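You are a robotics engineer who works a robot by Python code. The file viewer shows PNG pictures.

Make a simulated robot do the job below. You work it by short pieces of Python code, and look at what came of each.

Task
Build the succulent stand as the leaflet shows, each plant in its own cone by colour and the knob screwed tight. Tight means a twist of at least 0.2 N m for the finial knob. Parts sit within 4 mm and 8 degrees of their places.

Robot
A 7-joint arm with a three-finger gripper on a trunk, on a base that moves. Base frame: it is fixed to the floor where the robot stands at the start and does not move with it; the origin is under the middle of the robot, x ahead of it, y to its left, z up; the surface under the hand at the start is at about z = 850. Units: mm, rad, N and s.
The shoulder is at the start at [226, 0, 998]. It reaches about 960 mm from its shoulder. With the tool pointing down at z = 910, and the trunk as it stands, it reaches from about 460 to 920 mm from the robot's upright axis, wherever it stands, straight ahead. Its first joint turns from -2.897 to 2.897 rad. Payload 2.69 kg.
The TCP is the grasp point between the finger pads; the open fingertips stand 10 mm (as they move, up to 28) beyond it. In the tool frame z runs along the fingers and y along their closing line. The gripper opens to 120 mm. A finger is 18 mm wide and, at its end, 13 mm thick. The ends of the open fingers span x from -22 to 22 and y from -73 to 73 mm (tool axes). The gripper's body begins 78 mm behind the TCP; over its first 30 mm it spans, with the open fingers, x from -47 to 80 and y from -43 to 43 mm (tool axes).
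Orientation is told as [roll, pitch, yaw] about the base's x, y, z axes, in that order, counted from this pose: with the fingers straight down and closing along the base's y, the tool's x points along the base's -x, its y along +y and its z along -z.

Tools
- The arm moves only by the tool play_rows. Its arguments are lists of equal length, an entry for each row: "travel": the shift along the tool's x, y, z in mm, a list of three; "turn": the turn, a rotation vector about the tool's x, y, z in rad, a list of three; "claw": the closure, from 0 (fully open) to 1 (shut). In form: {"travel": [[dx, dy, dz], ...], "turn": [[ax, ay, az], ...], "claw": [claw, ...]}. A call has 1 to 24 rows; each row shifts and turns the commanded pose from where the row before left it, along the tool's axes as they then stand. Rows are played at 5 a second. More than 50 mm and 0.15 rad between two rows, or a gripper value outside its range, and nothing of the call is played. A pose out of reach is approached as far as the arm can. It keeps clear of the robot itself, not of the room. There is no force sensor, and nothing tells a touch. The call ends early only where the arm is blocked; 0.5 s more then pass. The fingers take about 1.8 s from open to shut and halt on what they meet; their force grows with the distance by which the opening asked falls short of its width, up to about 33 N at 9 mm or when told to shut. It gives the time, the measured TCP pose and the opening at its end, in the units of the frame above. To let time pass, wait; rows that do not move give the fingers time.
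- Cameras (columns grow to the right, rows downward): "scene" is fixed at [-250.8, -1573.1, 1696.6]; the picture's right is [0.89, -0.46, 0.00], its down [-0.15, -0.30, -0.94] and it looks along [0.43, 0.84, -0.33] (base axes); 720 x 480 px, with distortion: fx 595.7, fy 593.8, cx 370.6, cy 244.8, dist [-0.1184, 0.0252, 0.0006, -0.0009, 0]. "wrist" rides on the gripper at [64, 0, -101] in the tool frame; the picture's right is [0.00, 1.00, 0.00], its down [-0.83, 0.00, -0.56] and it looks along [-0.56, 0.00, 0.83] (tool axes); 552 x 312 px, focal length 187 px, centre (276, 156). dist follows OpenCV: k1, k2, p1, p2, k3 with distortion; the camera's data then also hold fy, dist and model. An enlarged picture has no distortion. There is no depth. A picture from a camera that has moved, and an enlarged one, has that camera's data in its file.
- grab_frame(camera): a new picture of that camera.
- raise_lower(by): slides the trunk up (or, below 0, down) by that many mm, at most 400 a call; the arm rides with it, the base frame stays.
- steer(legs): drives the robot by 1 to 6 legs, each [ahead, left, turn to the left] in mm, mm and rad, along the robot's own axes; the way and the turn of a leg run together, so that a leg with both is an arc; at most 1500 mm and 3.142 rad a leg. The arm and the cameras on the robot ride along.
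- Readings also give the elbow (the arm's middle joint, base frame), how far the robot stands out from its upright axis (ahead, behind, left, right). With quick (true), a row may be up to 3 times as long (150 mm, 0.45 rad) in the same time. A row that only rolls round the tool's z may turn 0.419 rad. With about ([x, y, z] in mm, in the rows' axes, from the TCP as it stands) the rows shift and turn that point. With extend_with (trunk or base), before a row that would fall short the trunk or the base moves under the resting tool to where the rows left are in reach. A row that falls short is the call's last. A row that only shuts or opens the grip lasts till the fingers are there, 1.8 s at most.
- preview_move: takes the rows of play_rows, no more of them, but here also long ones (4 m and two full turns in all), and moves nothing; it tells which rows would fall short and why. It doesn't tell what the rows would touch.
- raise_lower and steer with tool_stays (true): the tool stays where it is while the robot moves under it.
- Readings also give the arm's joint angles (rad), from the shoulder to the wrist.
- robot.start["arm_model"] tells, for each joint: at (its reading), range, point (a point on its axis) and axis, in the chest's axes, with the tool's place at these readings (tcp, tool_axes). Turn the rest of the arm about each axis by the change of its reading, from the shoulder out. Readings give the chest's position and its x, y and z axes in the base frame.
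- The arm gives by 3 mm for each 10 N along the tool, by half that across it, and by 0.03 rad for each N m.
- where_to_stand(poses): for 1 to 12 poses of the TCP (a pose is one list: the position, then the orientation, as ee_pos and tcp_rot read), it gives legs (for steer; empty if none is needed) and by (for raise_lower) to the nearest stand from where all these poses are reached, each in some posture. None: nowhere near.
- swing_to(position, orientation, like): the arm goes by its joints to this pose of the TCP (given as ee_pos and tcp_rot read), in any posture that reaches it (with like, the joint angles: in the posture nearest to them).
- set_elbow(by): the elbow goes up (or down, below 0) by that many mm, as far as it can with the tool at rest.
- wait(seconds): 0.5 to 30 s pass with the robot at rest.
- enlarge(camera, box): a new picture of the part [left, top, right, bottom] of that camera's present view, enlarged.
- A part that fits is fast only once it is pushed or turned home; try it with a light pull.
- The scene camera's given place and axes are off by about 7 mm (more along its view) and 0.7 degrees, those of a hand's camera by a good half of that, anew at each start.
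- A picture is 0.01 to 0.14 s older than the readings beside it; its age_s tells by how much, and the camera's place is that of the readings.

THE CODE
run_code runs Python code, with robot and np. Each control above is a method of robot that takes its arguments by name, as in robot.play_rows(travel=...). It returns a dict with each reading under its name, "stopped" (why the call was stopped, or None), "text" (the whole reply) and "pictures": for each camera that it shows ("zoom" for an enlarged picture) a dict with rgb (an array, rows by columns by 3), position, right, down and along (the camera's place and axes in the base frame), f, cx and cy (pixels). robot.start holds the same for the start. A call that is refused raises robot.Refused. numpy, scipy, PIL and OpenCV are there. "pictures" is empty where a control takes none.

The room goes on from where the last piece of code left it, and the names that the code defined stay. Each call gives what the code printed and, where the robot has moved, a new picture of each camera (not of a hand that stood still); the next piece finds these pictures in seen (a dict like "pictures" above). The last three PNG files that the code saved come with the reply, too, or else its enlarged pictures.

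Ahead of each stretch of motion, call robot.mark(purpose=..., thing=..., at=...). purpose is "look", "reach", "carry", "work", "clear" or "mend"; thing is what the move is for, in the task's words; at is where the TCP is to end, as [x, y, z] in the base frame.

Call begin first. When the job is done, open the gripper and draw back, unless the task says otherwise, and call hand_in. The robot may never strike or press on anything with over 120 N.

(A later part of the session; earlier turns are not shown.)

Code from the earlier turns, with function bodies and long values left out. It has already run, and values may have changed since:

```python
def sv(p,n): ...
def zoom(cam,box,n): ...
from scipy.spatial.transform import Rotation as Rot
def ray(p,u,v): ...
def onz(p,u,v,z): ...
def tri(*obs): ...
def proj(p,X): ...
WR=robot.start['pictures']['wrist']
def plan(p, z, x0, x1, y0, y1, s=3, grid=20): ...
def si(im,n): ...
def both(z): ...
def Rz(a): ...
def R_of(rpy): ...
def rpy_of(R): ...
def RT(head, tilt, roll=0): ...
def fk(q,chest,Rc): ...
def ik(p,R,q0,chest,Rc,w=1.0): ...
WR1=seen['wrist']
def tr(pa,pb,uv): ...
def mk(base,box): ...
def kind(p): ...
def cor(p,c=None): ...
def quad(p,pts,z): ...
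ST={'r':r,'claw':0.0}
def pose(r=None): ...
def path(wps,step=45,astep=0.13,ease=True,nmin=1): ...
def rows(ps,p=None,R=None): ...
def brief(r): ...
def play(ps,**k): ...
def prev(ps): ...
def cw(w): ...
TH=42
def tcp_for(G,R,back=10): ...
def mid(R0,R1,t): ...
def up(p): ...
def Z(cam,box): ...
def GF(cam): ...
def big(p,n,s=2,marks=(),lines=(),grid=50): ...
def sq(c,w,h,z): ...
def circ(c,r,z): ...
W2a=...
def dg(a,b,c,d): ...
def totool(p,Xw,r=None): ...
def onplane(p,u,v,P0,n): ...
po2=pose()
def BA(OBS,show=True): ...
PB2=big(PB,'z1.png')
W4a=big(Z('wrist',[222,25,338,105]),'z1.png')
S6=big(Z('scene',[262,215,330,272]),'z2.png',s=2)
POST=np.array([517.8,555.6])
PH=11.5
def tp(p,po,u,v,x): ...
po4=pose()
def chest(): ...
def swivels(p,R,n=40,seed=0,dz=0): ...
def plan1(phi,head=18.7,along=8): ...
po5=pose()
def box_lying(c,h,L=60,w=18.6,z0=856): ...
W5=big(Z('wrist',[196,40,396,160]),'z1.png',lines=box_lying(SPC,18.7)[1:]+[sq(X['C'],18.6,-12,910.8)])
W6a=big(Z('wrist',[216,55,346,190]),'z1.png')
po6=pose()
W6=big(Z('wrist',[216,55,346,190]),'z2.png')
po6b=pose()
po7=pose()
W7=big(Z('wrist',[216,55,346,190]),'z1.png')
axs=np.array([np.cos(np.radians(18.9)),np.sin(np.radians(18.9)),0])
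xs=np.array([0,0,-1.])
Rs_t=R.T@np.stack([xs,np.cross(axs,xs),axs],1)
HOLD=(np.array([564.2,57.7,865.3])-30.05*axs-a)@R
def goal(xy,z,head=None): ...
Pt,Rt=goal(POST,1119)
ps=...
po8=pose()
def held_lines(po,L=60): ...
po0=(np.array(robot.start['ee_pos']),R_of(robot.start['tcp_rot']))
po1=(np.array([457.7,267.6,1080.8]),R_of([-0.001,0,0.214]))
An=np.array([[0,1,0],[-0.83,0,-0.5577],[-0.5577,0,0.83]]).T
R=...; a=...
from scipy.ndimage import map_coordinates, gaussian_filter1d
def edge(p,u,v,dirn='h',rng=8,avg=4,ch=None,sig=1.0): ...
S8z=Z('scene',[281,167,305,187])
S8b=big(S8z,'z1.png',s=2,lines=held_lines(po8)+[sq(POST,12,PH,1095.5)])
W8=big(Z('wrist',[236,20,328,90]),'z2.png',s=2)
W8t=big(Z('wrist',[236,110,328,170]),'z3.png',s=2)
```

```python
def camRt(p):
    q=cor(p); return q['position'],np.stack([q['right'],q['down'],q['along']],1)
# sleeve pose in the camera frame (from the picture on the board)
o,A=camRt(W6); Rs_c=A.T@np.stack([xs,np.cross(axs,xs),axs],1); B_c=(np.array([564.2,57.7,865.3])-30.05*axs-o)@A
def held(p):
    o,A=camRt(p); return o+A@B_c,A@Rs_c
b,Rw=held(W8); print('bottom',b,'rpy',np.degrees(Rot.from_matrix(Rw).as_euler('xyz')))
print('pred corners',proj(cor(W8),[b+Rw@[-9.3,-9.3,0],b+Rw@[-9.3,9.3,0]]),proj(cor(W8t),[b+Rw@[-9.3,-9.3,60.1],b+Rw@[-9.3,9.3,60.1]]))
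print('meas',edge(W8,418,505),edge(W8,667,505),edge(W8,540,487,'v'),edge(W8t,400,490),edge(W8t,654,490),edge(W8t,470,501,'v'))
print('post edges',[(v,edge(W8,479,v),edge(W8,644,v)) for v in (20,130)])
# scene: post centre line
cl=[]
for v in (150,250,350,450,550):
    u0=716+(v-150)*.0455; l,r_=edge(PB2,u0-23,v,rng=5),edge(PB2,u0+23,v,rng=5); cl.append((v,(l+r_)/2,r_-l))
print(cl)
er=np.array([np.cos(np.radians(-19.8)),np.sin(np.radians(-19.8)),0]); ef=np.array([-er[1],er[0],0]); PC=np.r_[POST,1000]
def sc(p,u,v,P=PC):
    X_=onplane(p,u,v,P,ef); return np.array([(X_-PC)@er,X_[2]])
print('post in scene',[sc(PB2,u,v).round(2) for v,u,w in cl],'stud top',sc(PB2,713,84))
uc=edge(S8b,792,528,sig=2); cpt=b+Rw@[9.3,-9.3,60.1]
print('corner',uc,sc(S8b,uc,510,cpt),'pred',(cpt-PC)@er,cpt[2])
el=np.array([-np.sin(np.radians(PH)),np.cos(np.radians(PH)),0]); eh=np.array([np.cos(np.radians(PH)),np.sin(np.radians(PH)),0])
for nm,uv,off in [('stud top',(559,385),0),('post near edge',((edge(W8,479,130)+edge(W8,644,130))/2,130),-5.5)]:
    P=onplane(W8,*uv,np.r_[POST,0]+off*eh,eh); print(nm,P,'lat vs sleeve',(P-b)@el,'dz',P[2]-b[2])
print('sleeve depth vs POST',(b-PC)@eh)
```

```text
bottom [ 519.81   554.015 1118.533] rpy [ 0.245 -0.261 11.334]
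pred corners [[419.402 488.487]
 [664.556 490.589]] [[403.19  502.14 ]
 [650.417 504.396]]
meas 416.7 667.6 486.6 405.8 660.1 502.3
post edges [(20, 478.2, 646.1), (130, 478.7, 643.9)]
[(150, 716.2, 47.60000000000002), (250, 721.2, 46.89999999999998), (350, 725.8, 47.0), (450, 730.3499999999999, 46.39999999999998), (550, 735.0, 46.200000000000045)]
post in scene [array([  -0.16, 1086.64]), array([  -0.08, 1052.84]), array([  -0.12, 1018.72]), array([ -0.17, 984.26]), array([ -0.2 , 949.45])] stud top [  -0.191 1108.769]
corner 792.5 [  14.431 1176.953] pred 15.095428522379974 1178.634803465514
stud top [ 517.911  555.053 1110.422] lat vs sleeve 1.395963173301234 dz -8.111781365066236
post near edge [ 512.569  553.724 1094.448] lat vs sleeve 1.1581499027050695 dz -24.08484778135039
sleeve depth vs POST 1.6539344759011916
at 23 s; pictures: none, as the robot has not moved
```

```python
d=-1.5*eh+1.3*el; p0=ST['p']+d
r=play([(p0+[0,0,z],ST['R'],1.0) for z in (-3,-10,-16,-18.5)]); po9=pose()
W9=big(Z('wrist',[236,20,328,90]),'z1.png',s=2)
S9=big(Z('scene',[281,167,305,197]),'z2.png',s=1)
b,Rw=held(W9); print('bottom',b,'rpy',np.degrees(Rot.from_matrix(Rw).as_euler('xyz')))
def wrel(p,v,ul,ur,off=-5.5):
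    l,r_=edge(p,ul,v,rng=14),edge(p,ur,v,rng=14); b,Rw=held(p); P=onplane(p,(l+r_)/2,v,b+off*eh,eh); print('post edges',l,r_,'post left of sleeve by',round((P-b)@el,2),'dz',round(P[2]-b[2],1))
wrel(W9,360,462,622)
```

```text
t 23.9 pos [ 489.5  551.5 1146.8] err [-1.2  1.8  1.7] rot err [ 0.23 -0.09 -0.06] w 19.4 stop None 
 q [0.581, 2.105, -1.052, 2.323, -2.135, 1.868, -1.442] elbow [422.2, 177.7, 1194.7] chest z 997.4
bottom [ 516.496  554.827 1099.573] rpy [ 0.353 -0.317 11.372]
post edges 452.0 608.5 post left of sleeve by -0.9 dz -9.4
at 24 s; pictures: scene, wrist, z1.png, z2.png
```

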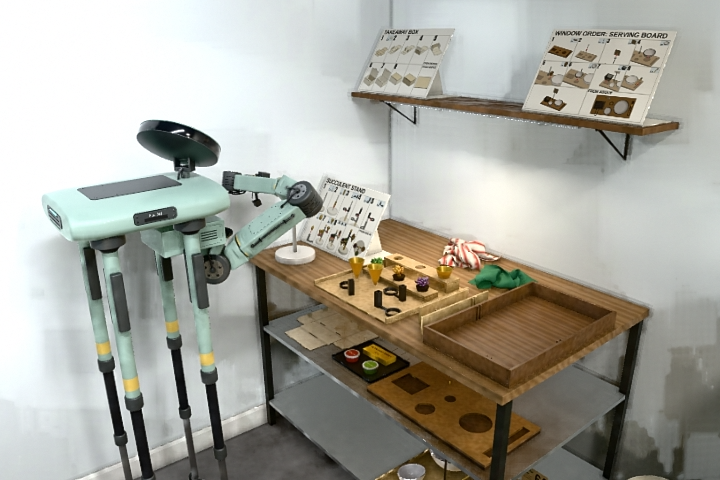

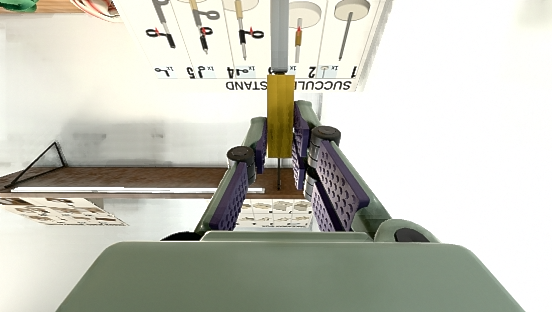

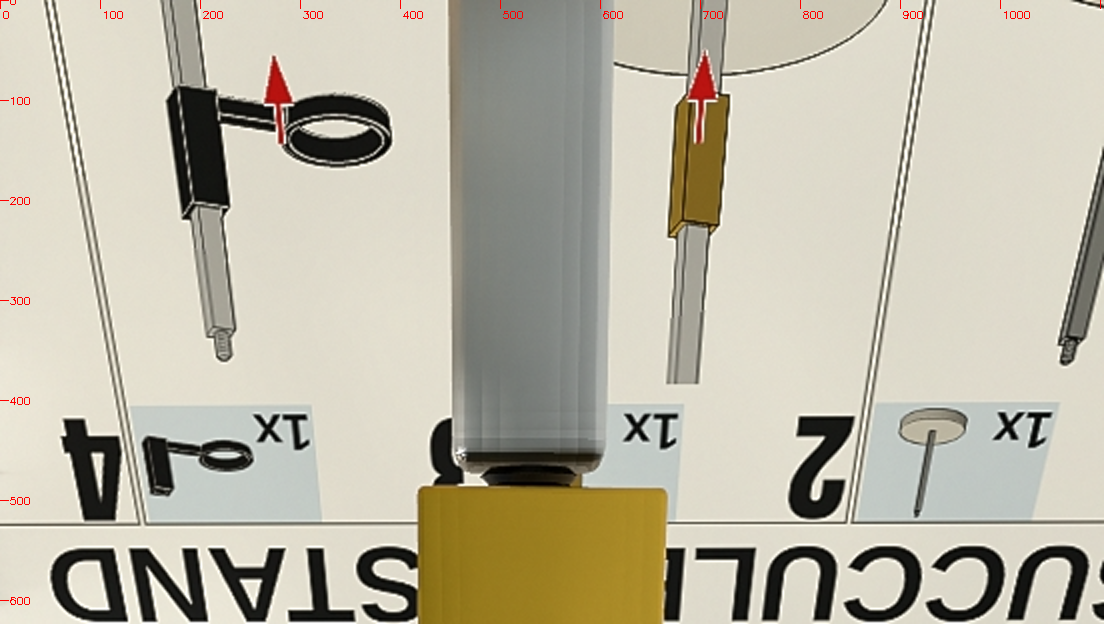

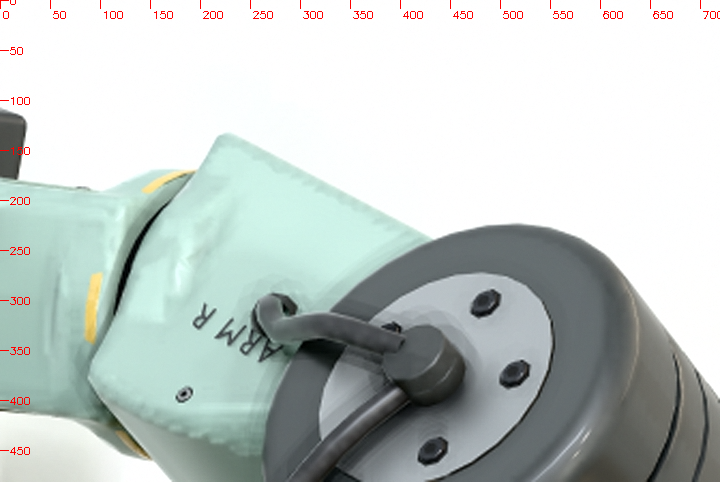

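```python
def postw(p,vs,ul,ur,off=-5.3):
    b,Rw=held(p); out=[]
    for v in vs:
        l,r_=edge(p,ul(v),v,rng=6,avg=6),edge(p,ur(v),v,rng=6,avg=6)
        Pl,Pr=onplane(p,l,v,b+off*eh,eh),onplane(p,r_,v,b+off*eh,eh); out.append([v,(Pr-Pl)@el,((Pl+Pr)/2-b)@el,Pl[2]-b[2]])
    return np.array(out)
A8=postw(W8,range(10,150,20),lambda v:478.5,lambda v:646.5-v*.02); A9=postw(W9,range(100,440,30),lambda v:449+v*.009,lambda v:614.5-v*.017)
print(A8,A8[:,1].mean()); print(A9,A9[:,1].mean())
ch,Rc=chest()
for q in ([0.592, 2.108, -1.011, 2.286, -2.119, 1.866, -1.492],[0.581, 2.105, -1.052, 2.323, -2.135, 1.868, -1.442]):
    p_,R_,_=fk(np.array(q),ch,Rc); b=p_+R_@HOLD; print(b,b@eh,b@el)
```

```text
[[ 10.     12.068   1.155 -31.938]
 [ 30.     12.074   1.157 -30.722]
 [ 50.     12.107   1.174 -29.497]
 [ 70.     12.105   1.187 -28.263]
 [ 90.     12.053   1.175 -27.021]
 [110.     12.065   1.181 -25.771]
 [130.     12.092   1.201 -24.512]] 12.080628687461074
[[100.     11.826  -0.99  -26.403]
 [130.     11.86   -0.976 -24.519]
 [160.     11.909  -0.961 -22.614]
 [190.     11.936  -0.957 -20.69 ]
 [220.     11.889  -0.99  -18.745]
 [250.     11.894  -0.953 -16.78 ]
 [280.     11.876  -0.919 -14.793]
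 [310.     11.851  -0.926 -12.785]
 [340.     11.855  -0.934 -10.756]
 [370.     11.906  -0.918  -8.704]
 [400.     11.95   -0.914  -6.63 ]
 [430.     11.916  -0.964  -4.534]] 11.888961077362504
[ 519.066  553.567 1120.399] 619.0093736512399 438.96856190079825
[ 515.702  556.201 1101.699] 616.2376045934118 442.22075764169557
at 24 s; pictures: none, as the robot has not moved
```

```python
p0=ST['p']+0.8*eh-0.9*el
r=play([(p0+[0,0,-0.8],ST['R'],1.0)]); 
W10=big(Z('wrist',[236,20,328,90]),'z1.png',s=2)
def postw2(p,v0,v1,off=-5.3,w=12,n=10):
    b,Rw=held(p); out=[]
    for v in np.linspace(v0,v1,n):
        P=onplane(p,552,v,b+off*eh,eh); c=b+off*eh+[0,0,P[2]-b[2]]; ul,ur=sorted(proj(cor(p),[c-w/2*el,c+w/2*el])[:,0])
        l,r_=edge(p,ul,v,rng=22,avg=6),edge(p,ur,v,rng=22,avg=6)
        Pl,Pr=onplane(p,l,v,b+off*eh,eh),onplane(p,r_,v,b+off*eh,eh); out.append([v,abs((Pr-Pl)@el),((Pl+Pr)/2-b)@el,Pl[2]-b[2]])
    out=np.array(out); print('width',np.median(out[:,1]).round(3),'post left by',np.median(out[:,2]).round(2),out[:,1].round(2)); return out
A=postw2(W10,100,430)
```

```text
t 24.4 pos [ 490.9  550.  1144.6] err [-0.8  1.   0.3] rot err [ 0.23 -0.09  0.06] w 19.4 stop None 
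 q [0.586, 2.101, -1.051, 2.328, -2.136, 1.866, -1.442] elbow [423.3, 176.7, 1195.1] chest z 997.4
width 11.917 post left by 0.46 [11.88 11.87 11.92 11.88 11.94 11.93 11.92 11.92 11.84 12.91]
at 24 s; pictures: scene, wrist, z1.png
```

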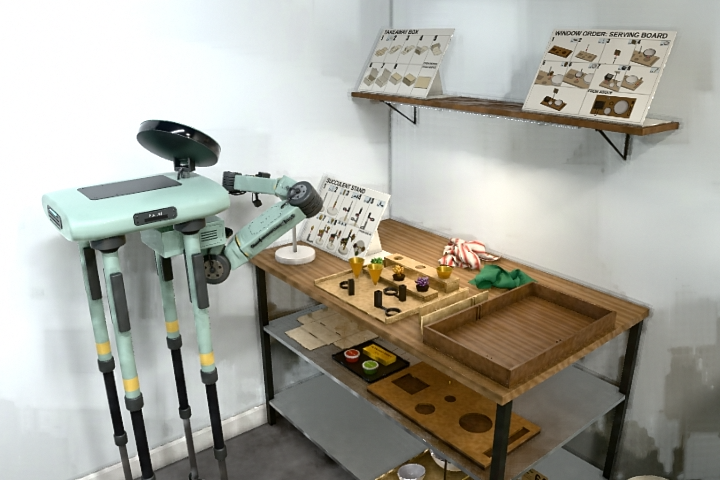

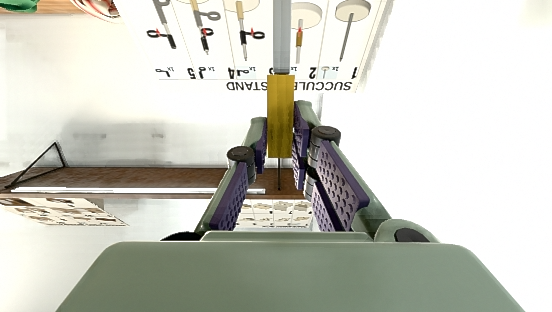

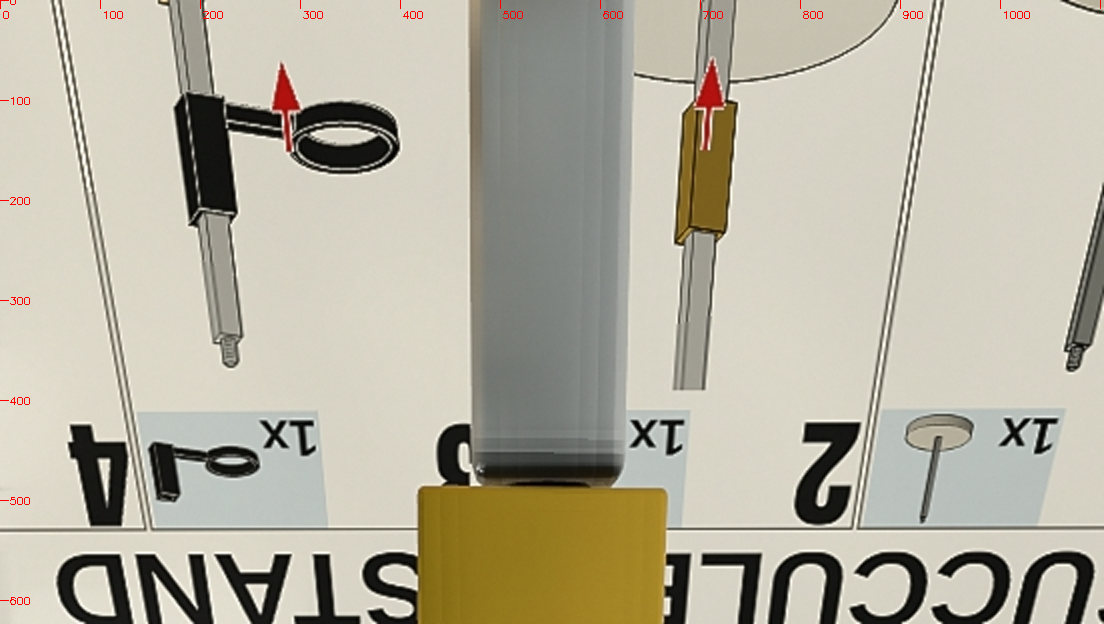

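```python
p0=ST['p']+0.4*eh
r=play([(p0+[0,0,z],ST['R'],1.0) for z in (-2,-4.5,-7)]); 
W11=big(Z('wrist',[236,20,328,90]),'z1.png',s=2)
A=postw2(W11,100,430)
print('sleeve',edge(W11,418,505),edge(W11,667,505),edge(W11,440,487,'v'))
W11b=big(Z('wrist',[216,55,346,190]),'z2.png')
```

```text
t 25.3 pos [ 490.7  549.7 1136.4] err [-1.4  0.7 -0.9] rot err [ 0.35 -0.36  0.17] w 19.4 stop None 
 q [0.588, 2.098, -1.068, 2.346, -2.15, 1.861, -1.424] elbow [421.6, 175.3, 1191.4] chest z 997.4
width 11.94 post left by 0.21 [11.99 11.91 11.94 11.97 11.94 12.   11.94 11.92 11.95 11.91]
sleeve 417.8 667.6 485.0
at 25 s; pictures: scene, wrist, z1.png, z2.png
```

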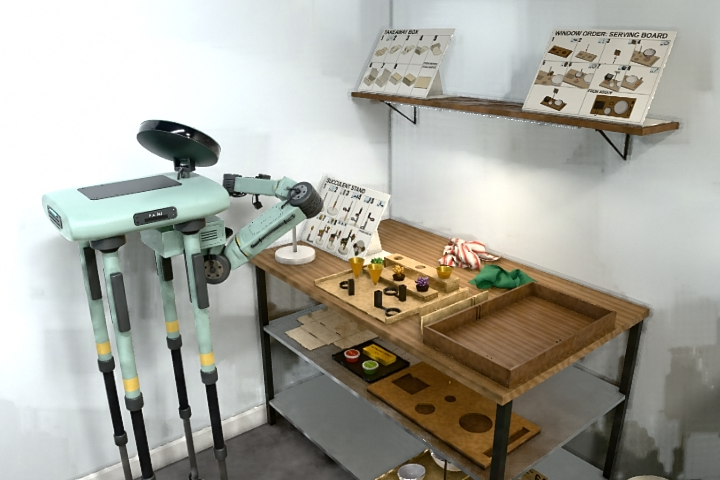

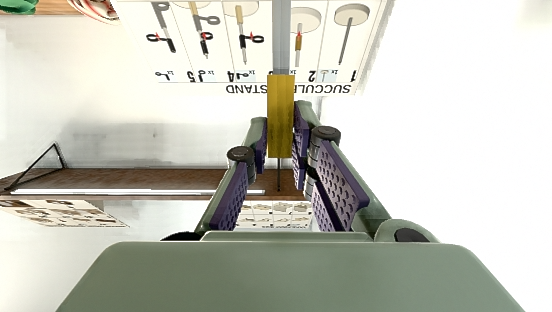

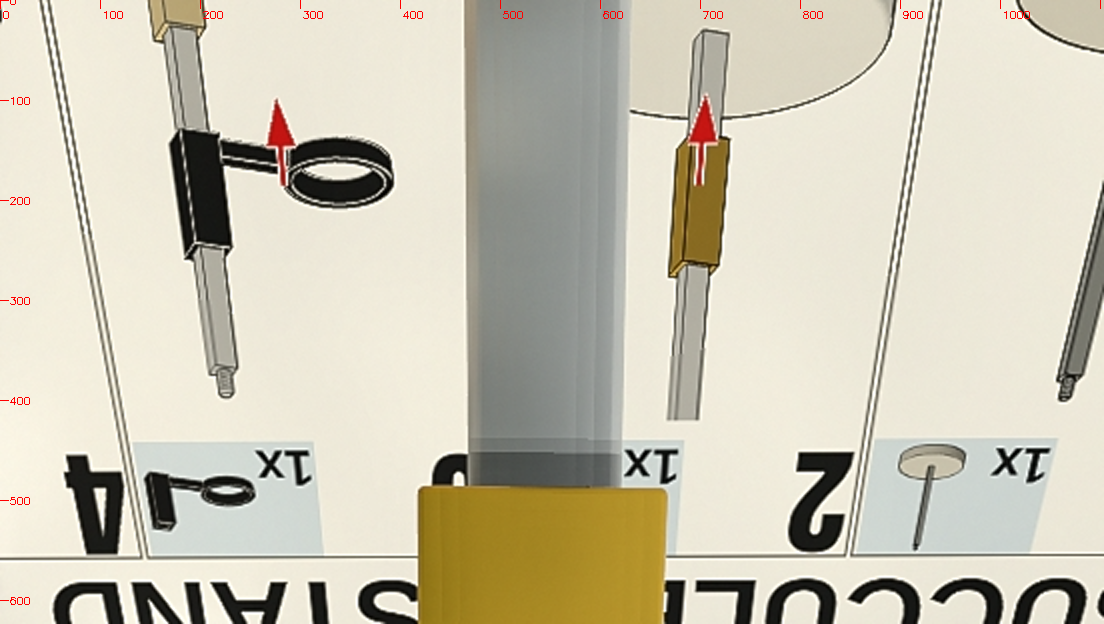

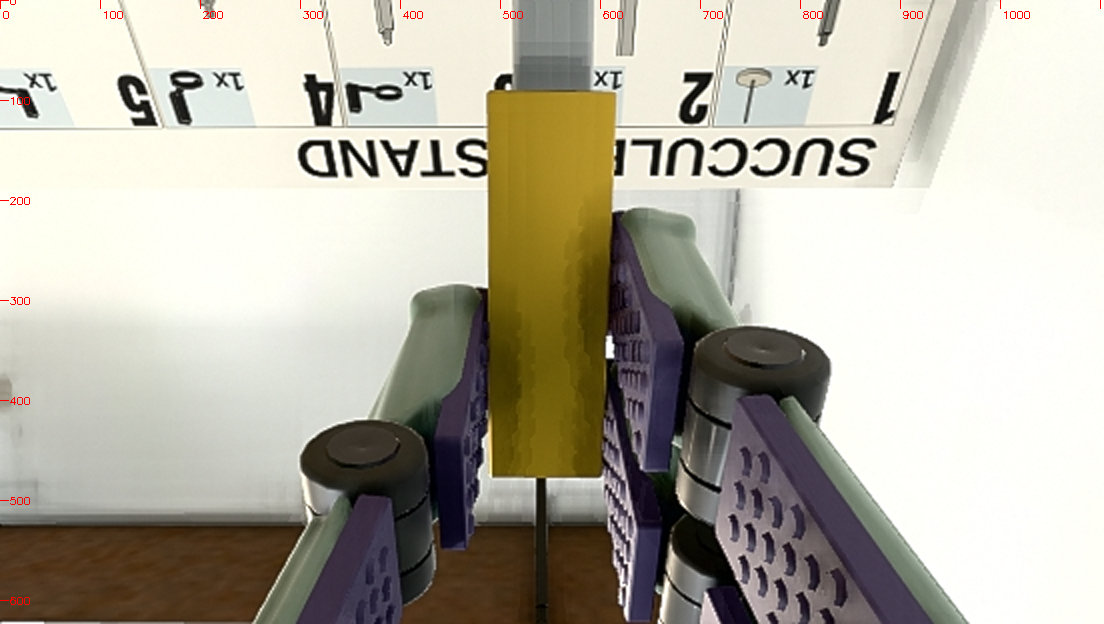

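```python
print('base top',sc(S6,704,620),'front rim top/bottom',sc(S6,690,745,PC-75*ef),sc(S6,690,838,PC-75*ef),'sides',sc(S6,369,640),sc(S6,1042,620))
zb=ST['p'][2]+(ST['R']@HOLD)[2]; print('cmd bottom',zb,'cam bottom',held(W11)[0])
dz=875.0-1091.0
ps=path([(ST['p']+[0,0,dz],ST['R'],1.0)],step=16)
prev(ps)
r=play(ps)
W12=big(Z('wrist',[206,5,356,110]),'z1.png',s=2)
S12=big(Z('scene',[262,225,330,272]),'z2.png',s=2,lines=[circ(POST,75,872)])
```

```text
base top [ -0.404 872.781] front rim top/bottom [ -4.894 869.478] [ -5.923 846.368] sides [-79.603 871.755] [ 79.984 868.675]
cmd bottom 1092.7 cam bottom [ 517.724  554.931 1092.016]
16 every row is in reach
t 28.8 pos [492.7 549.4 922.8] err [0.6 0.4 1.5] rot err [-0.04 -0.14  0.5 ] w 19.4 stop None 
 q [0.382, 1.943, -1.752, 2.536, -2.585, 1.937, -0.997] elbow [466.5, 235.2, 1122.4] chest z 997.3
at 29 s; pictures: scene, wrist, z1.png, z2.png
```

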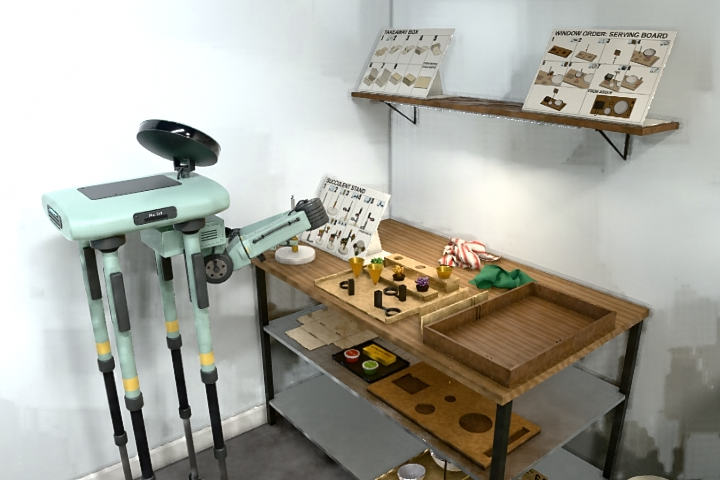

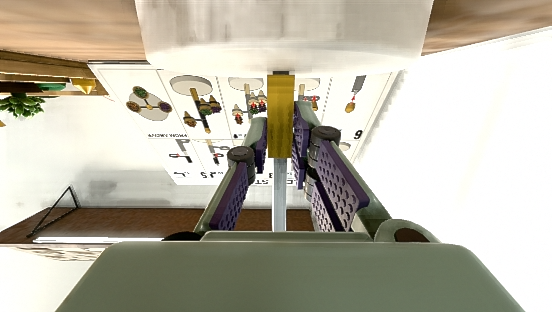

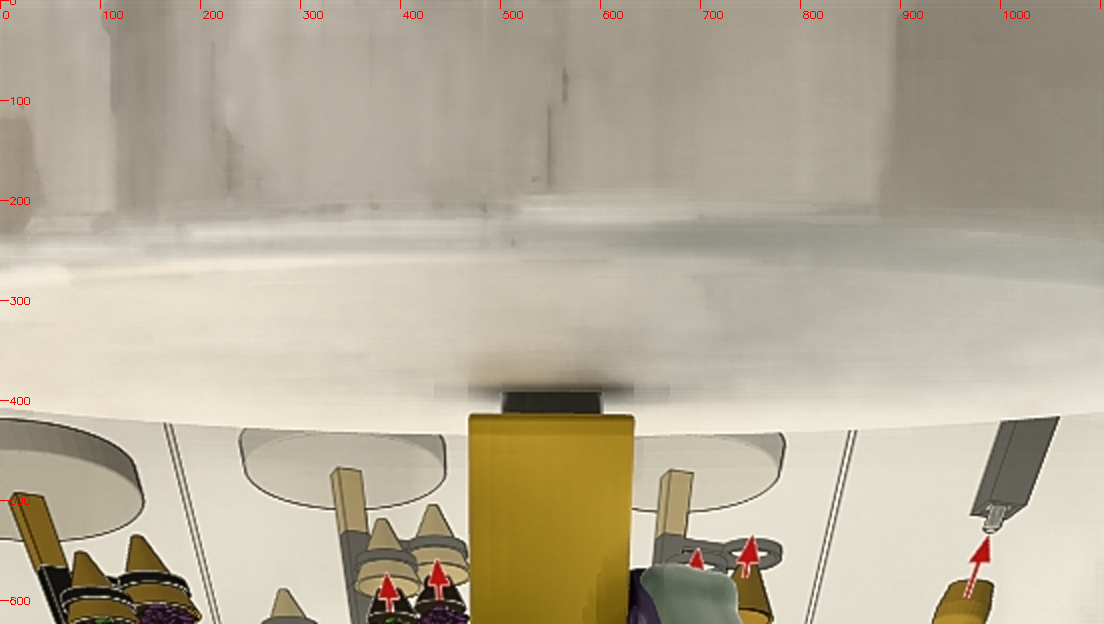

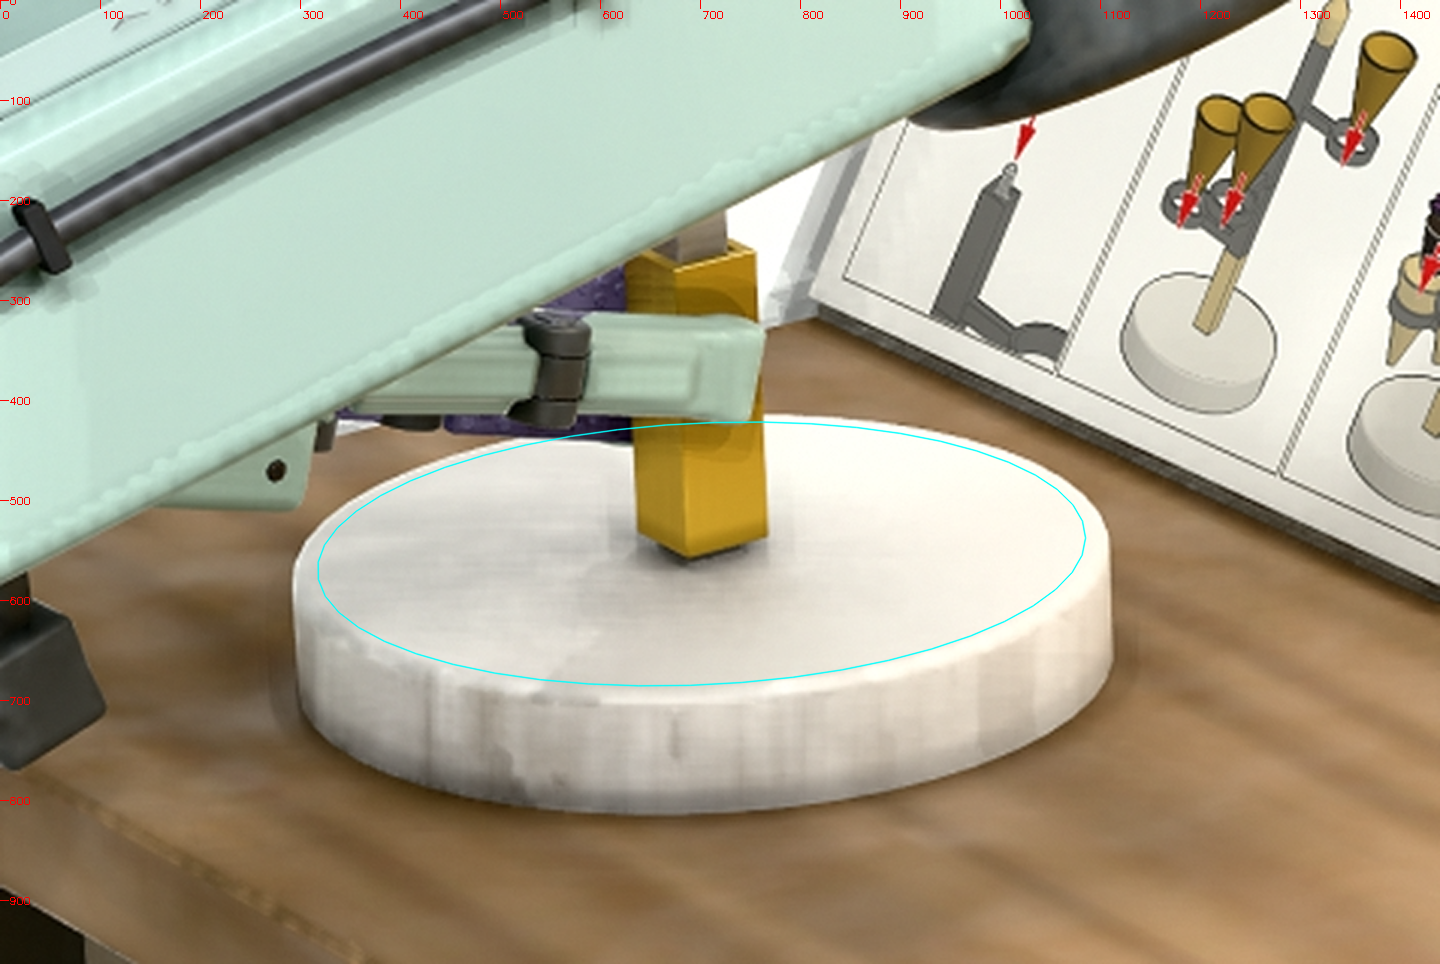

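```python
p0=ST['p']+[0,0,-2.6]; R0=ST['R']
r=play([(p0,R0,1.0),(p0,R0,cw(38))])
robot.mark(purpose='clear',thing='brass spacer',at=list(map(float,p0-28*eh+[0,0,45])))
RC=RT(-11.8,TH); PC_=tcp_for([552.3,107.8,898.2],RC)
pre=PC_-45*RC[:,2]+[0,0,15]
wp=[(p0-28*eh+[0,0,45],mid(R0,RC,.25),cw(38)),(np.array([478,420,1000.]),mid(R0,RC,.6),cw(38)),(np.array([495,200,985.]),mid(R0,RC,.95),cw(38)),(pre,RC,cw(38))]
ps=path(wp); prev(ps); print(np.array([p[0] for p in ps]).round(0))
```

```text
t 29.7 pos [491.8 548.9 919.3] err [-0.3 -0.1  0.6] rot err [-0.07 -0.15 -0.07] w 38.2 stop None 
 q [0.374, 1.937, -1.763, 2.534, -2.585, 1.95, -0.99] elbow [469.1, 236.7, 1118.4] chest z 997.3
13 would fall short: row 5, 6, 7, 8, 9, 10, 11, 12 (row 5: joint 4 at its end (1 is at the shoulder); short by 35.0 mm and 0.035 rad; another posture of the arm reaches the last pose; with extend_with the robot looks for a place from which the rows are in reach)
[[ 478.  548.  938.]
 [ 465.  540.  968.]
 [ 469.  502.  987.]
 [ 474.  458.  997.]
 [ 479.  414. 1000.]
 [ 482.  369.  999.]
 [ 485.  325.  997.]
 [ 487.  280.  994.]
 [ 491.  236.  989.]
 [ 496.  192.  984.]
 [ 506.  151.  970.]
 [ 513.  127.  960.]
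 [ 516.  115.  954.]]
at 30 s; pictures: scene, wrist
```

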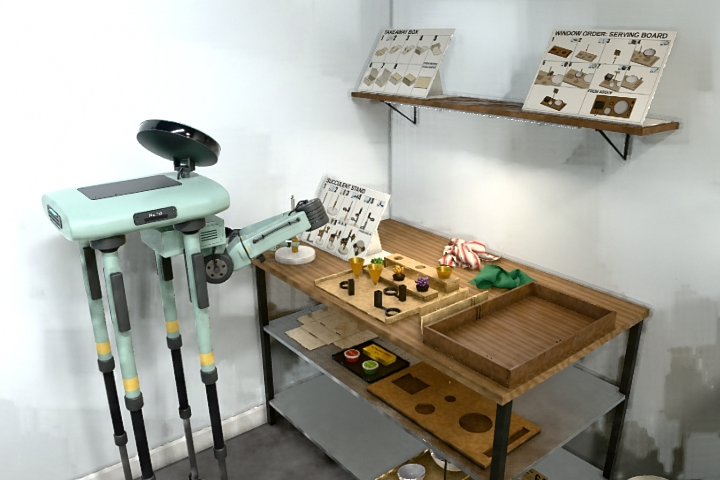

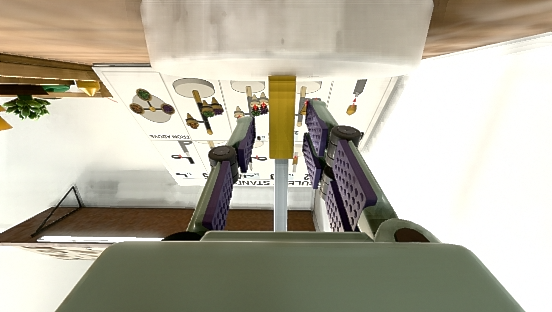

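```python
wp=[(p0-26*eh+[0,0,45],mid(R0,RC,.25),cw(38)),(np.array([495,450,1000.]),RT(2,45),cw(38)),(np.array([522,270,1000.]),RT(-7,40),cw(38)),(pre+[4,4,5],RC,cw(38))]
ps=path(wp); ps=[(p,R,cw(38)) for p,R,c in ps]; 
fin=[(PC_+(pre-PC_)*t,RC,cw(38)) for t in (.6,.25,.06,0)]
prev(ps+fin); print(np.array([p[0] for p in ps]).round(0))
```

```text
18 every row is in reach
[[ 479.  548.  938.]
 [ 467.  543.  966.]
 [ 472.  525.  982.]
 [ 482.  496.  993.]
 [ 494.  455. 1000.]
 [ 503.  413. 1000.]
 [ 511.  370. 1000.]
 [ 518.  327. 1000.]
 [ 522.  283. 1000.]
 [ 522.  240.  998.]
 [ 522.  197.  988.]
 [ 521.  156.  974.]
 [ 521.  131.  964.]
 [ 520.  119.  959.]]
at 30 s; pictures: scene, wrist
```

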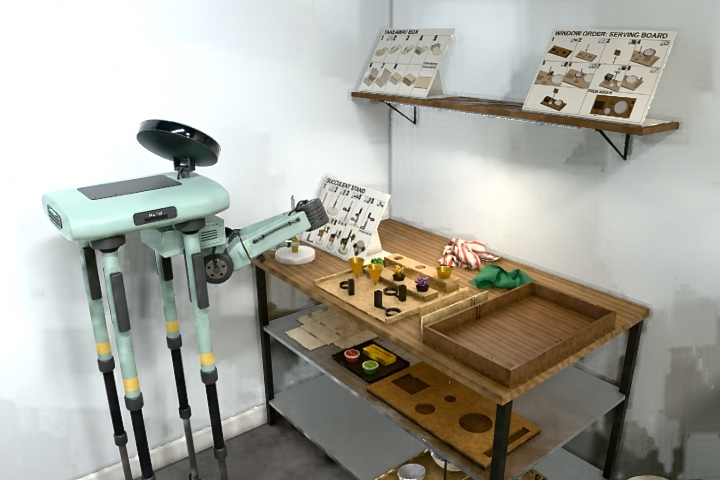

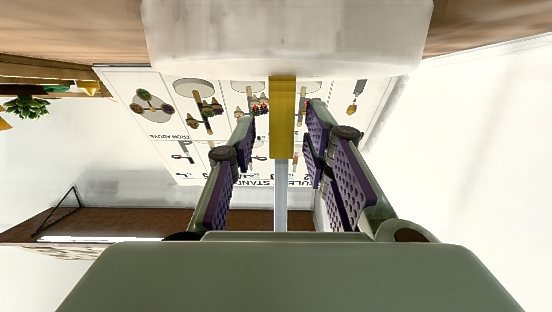

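```python
r=play(ps[:2])
robot.mark(purpose='reach',thing='first (lowest) ring arm',at=list(map(float,PC_)))
r=play(ps[2:]+fin)
W13=big(Z('wrist',[206,50,406,180]),'z1.png',lines=[sq([552.3,107.8],18.6,-11.8,910.8),sq([552.3,107.8],18.6,-11.8,856)])
S13=big(Z('scene',[310,255,380,305]),'z2.png',s=1)
S13p=big(Z('scene',[268,188,318,268]),'z3.png',s=2,lines=[sq(POST,12,PH,1096),circ(POST,80,871)])
```

```text
t 30.6 pos [465.1 544.  966.7] err [-1.7  1.4  0.3] rot err [-0.21 -0.01  0.08] w 38.2 stop None 
 q [0.382, 1.97, -1.463, 2.492, -2.187, 2.0, -1.012] elbow [461.0, 236.9, 1139.9] chest z 1000.1
t 34.0 pos [546.6 110.1 906.5] err [0.8 0.9 0.9] rot err [-0.08 -0.16  0.07] w 38.2 stop None 
 q [1.827, 1.452, -1.232, 2.489, -2.009, 1.492, -2.124] elbow [147.7, -104.9, 969.3] chest z 1000.2
at 34 s; pictures: scene, wrist, z1.png, z2.png, z3.png
```

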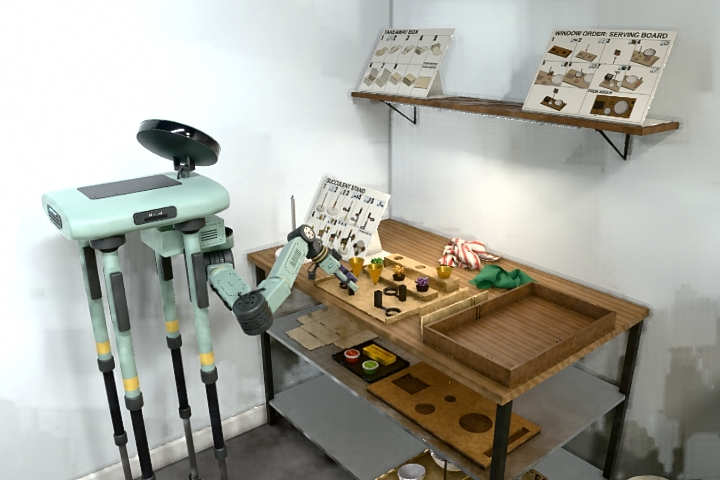

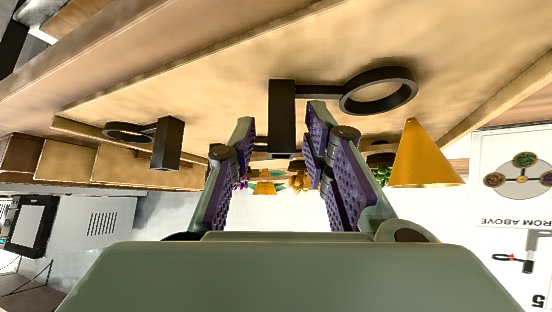

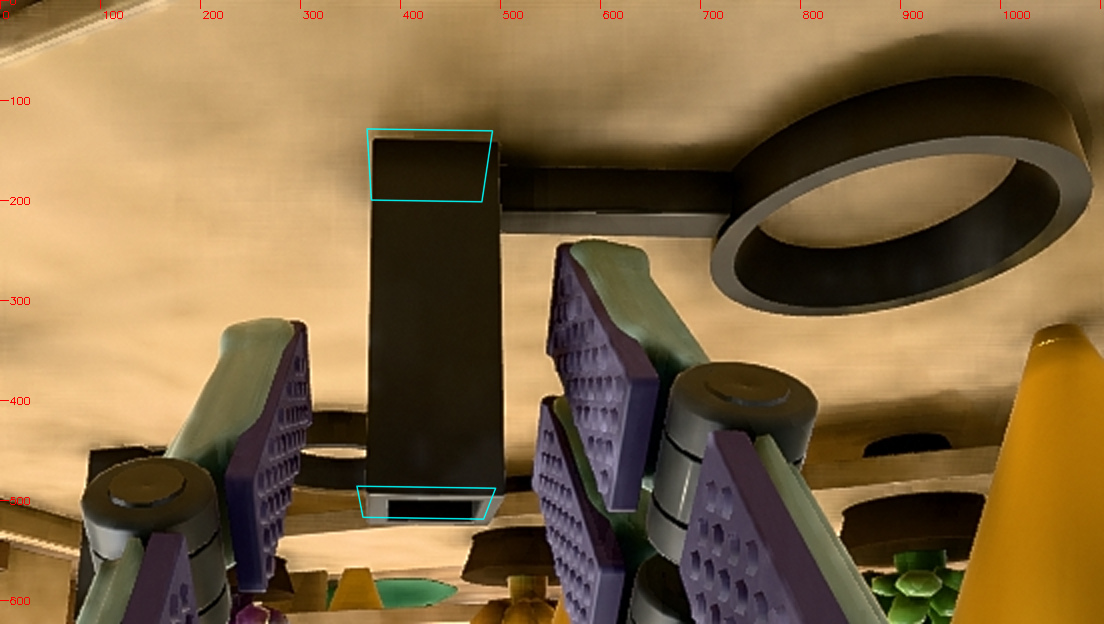

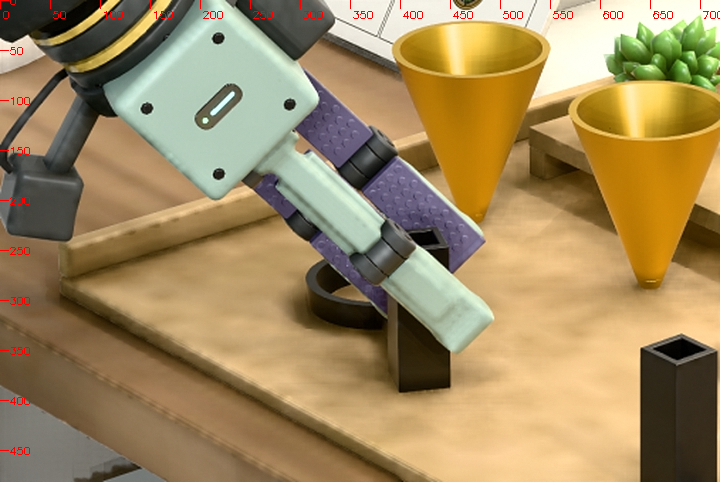

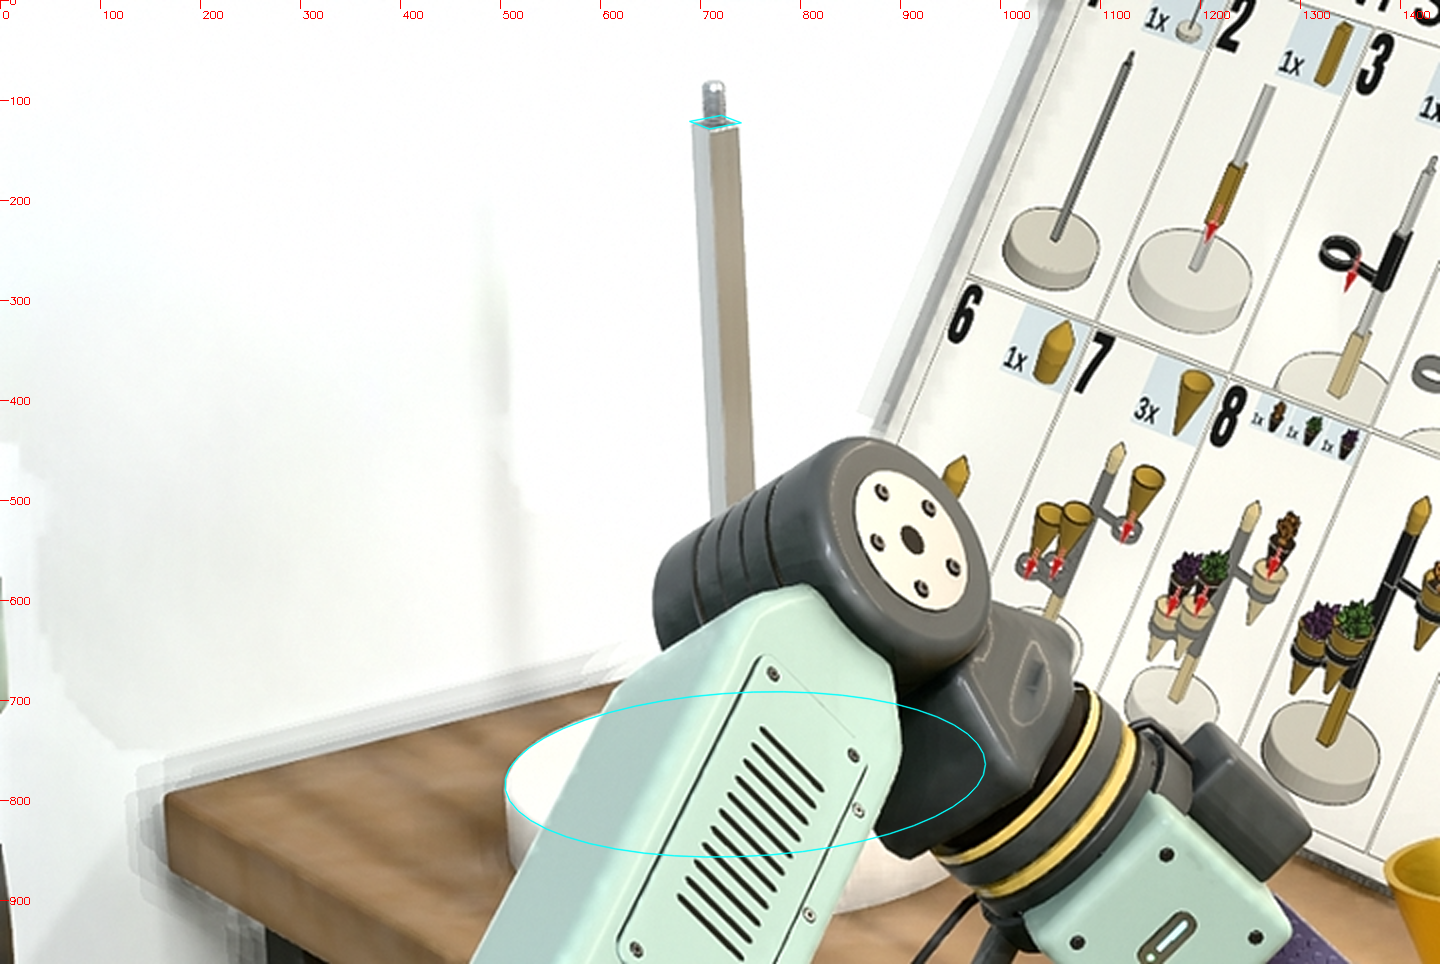

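```python
r=play([(PC_,RC,1.0)]*2); po14=pose()
W14=big(Z('wrist',[216,62,346,172]),'z1.png')
robot.mark(purpose='carry',thing='first (lowest) ring arm',at=[511.,554.,983.])
r=play([(PC_+[0,0,z],RC,1.0) for z in (3,10,22,34,40)])
W15=big(Z('wrist',[216,62,346,172]),'z2.png')
S15=big(Z('scene',[310,245,380,295]),'z3.png',s=2)
```

```text
t 35.2 pos [546.6 110.1 906.5] err [0.8 0.9 0.9] rot err [ 0.1  -0.14 -0.  ] w 19.3 stop None 
 q [1.827, 1.452, -1.23, 2.489, -2.009, 1.492, -2.124] elbow [147.7, -104.9, 969.3] chest z 1000.2
t 36.7 pos [546.4 108.9 945.2] err [ 0.6 -0.3 -0.4] rot err [-0.06 -0.1   0.07] w 19.3 stop None 
 q [1.799, 1.503, -1.112, 2.45, -1.895, 1.538, -2.135] elbow [157.7, -103.7, 988.4] chest z 1000.0
at 37 s; pictures: scene, wrist, z1.png, z2.png, z3.png
```

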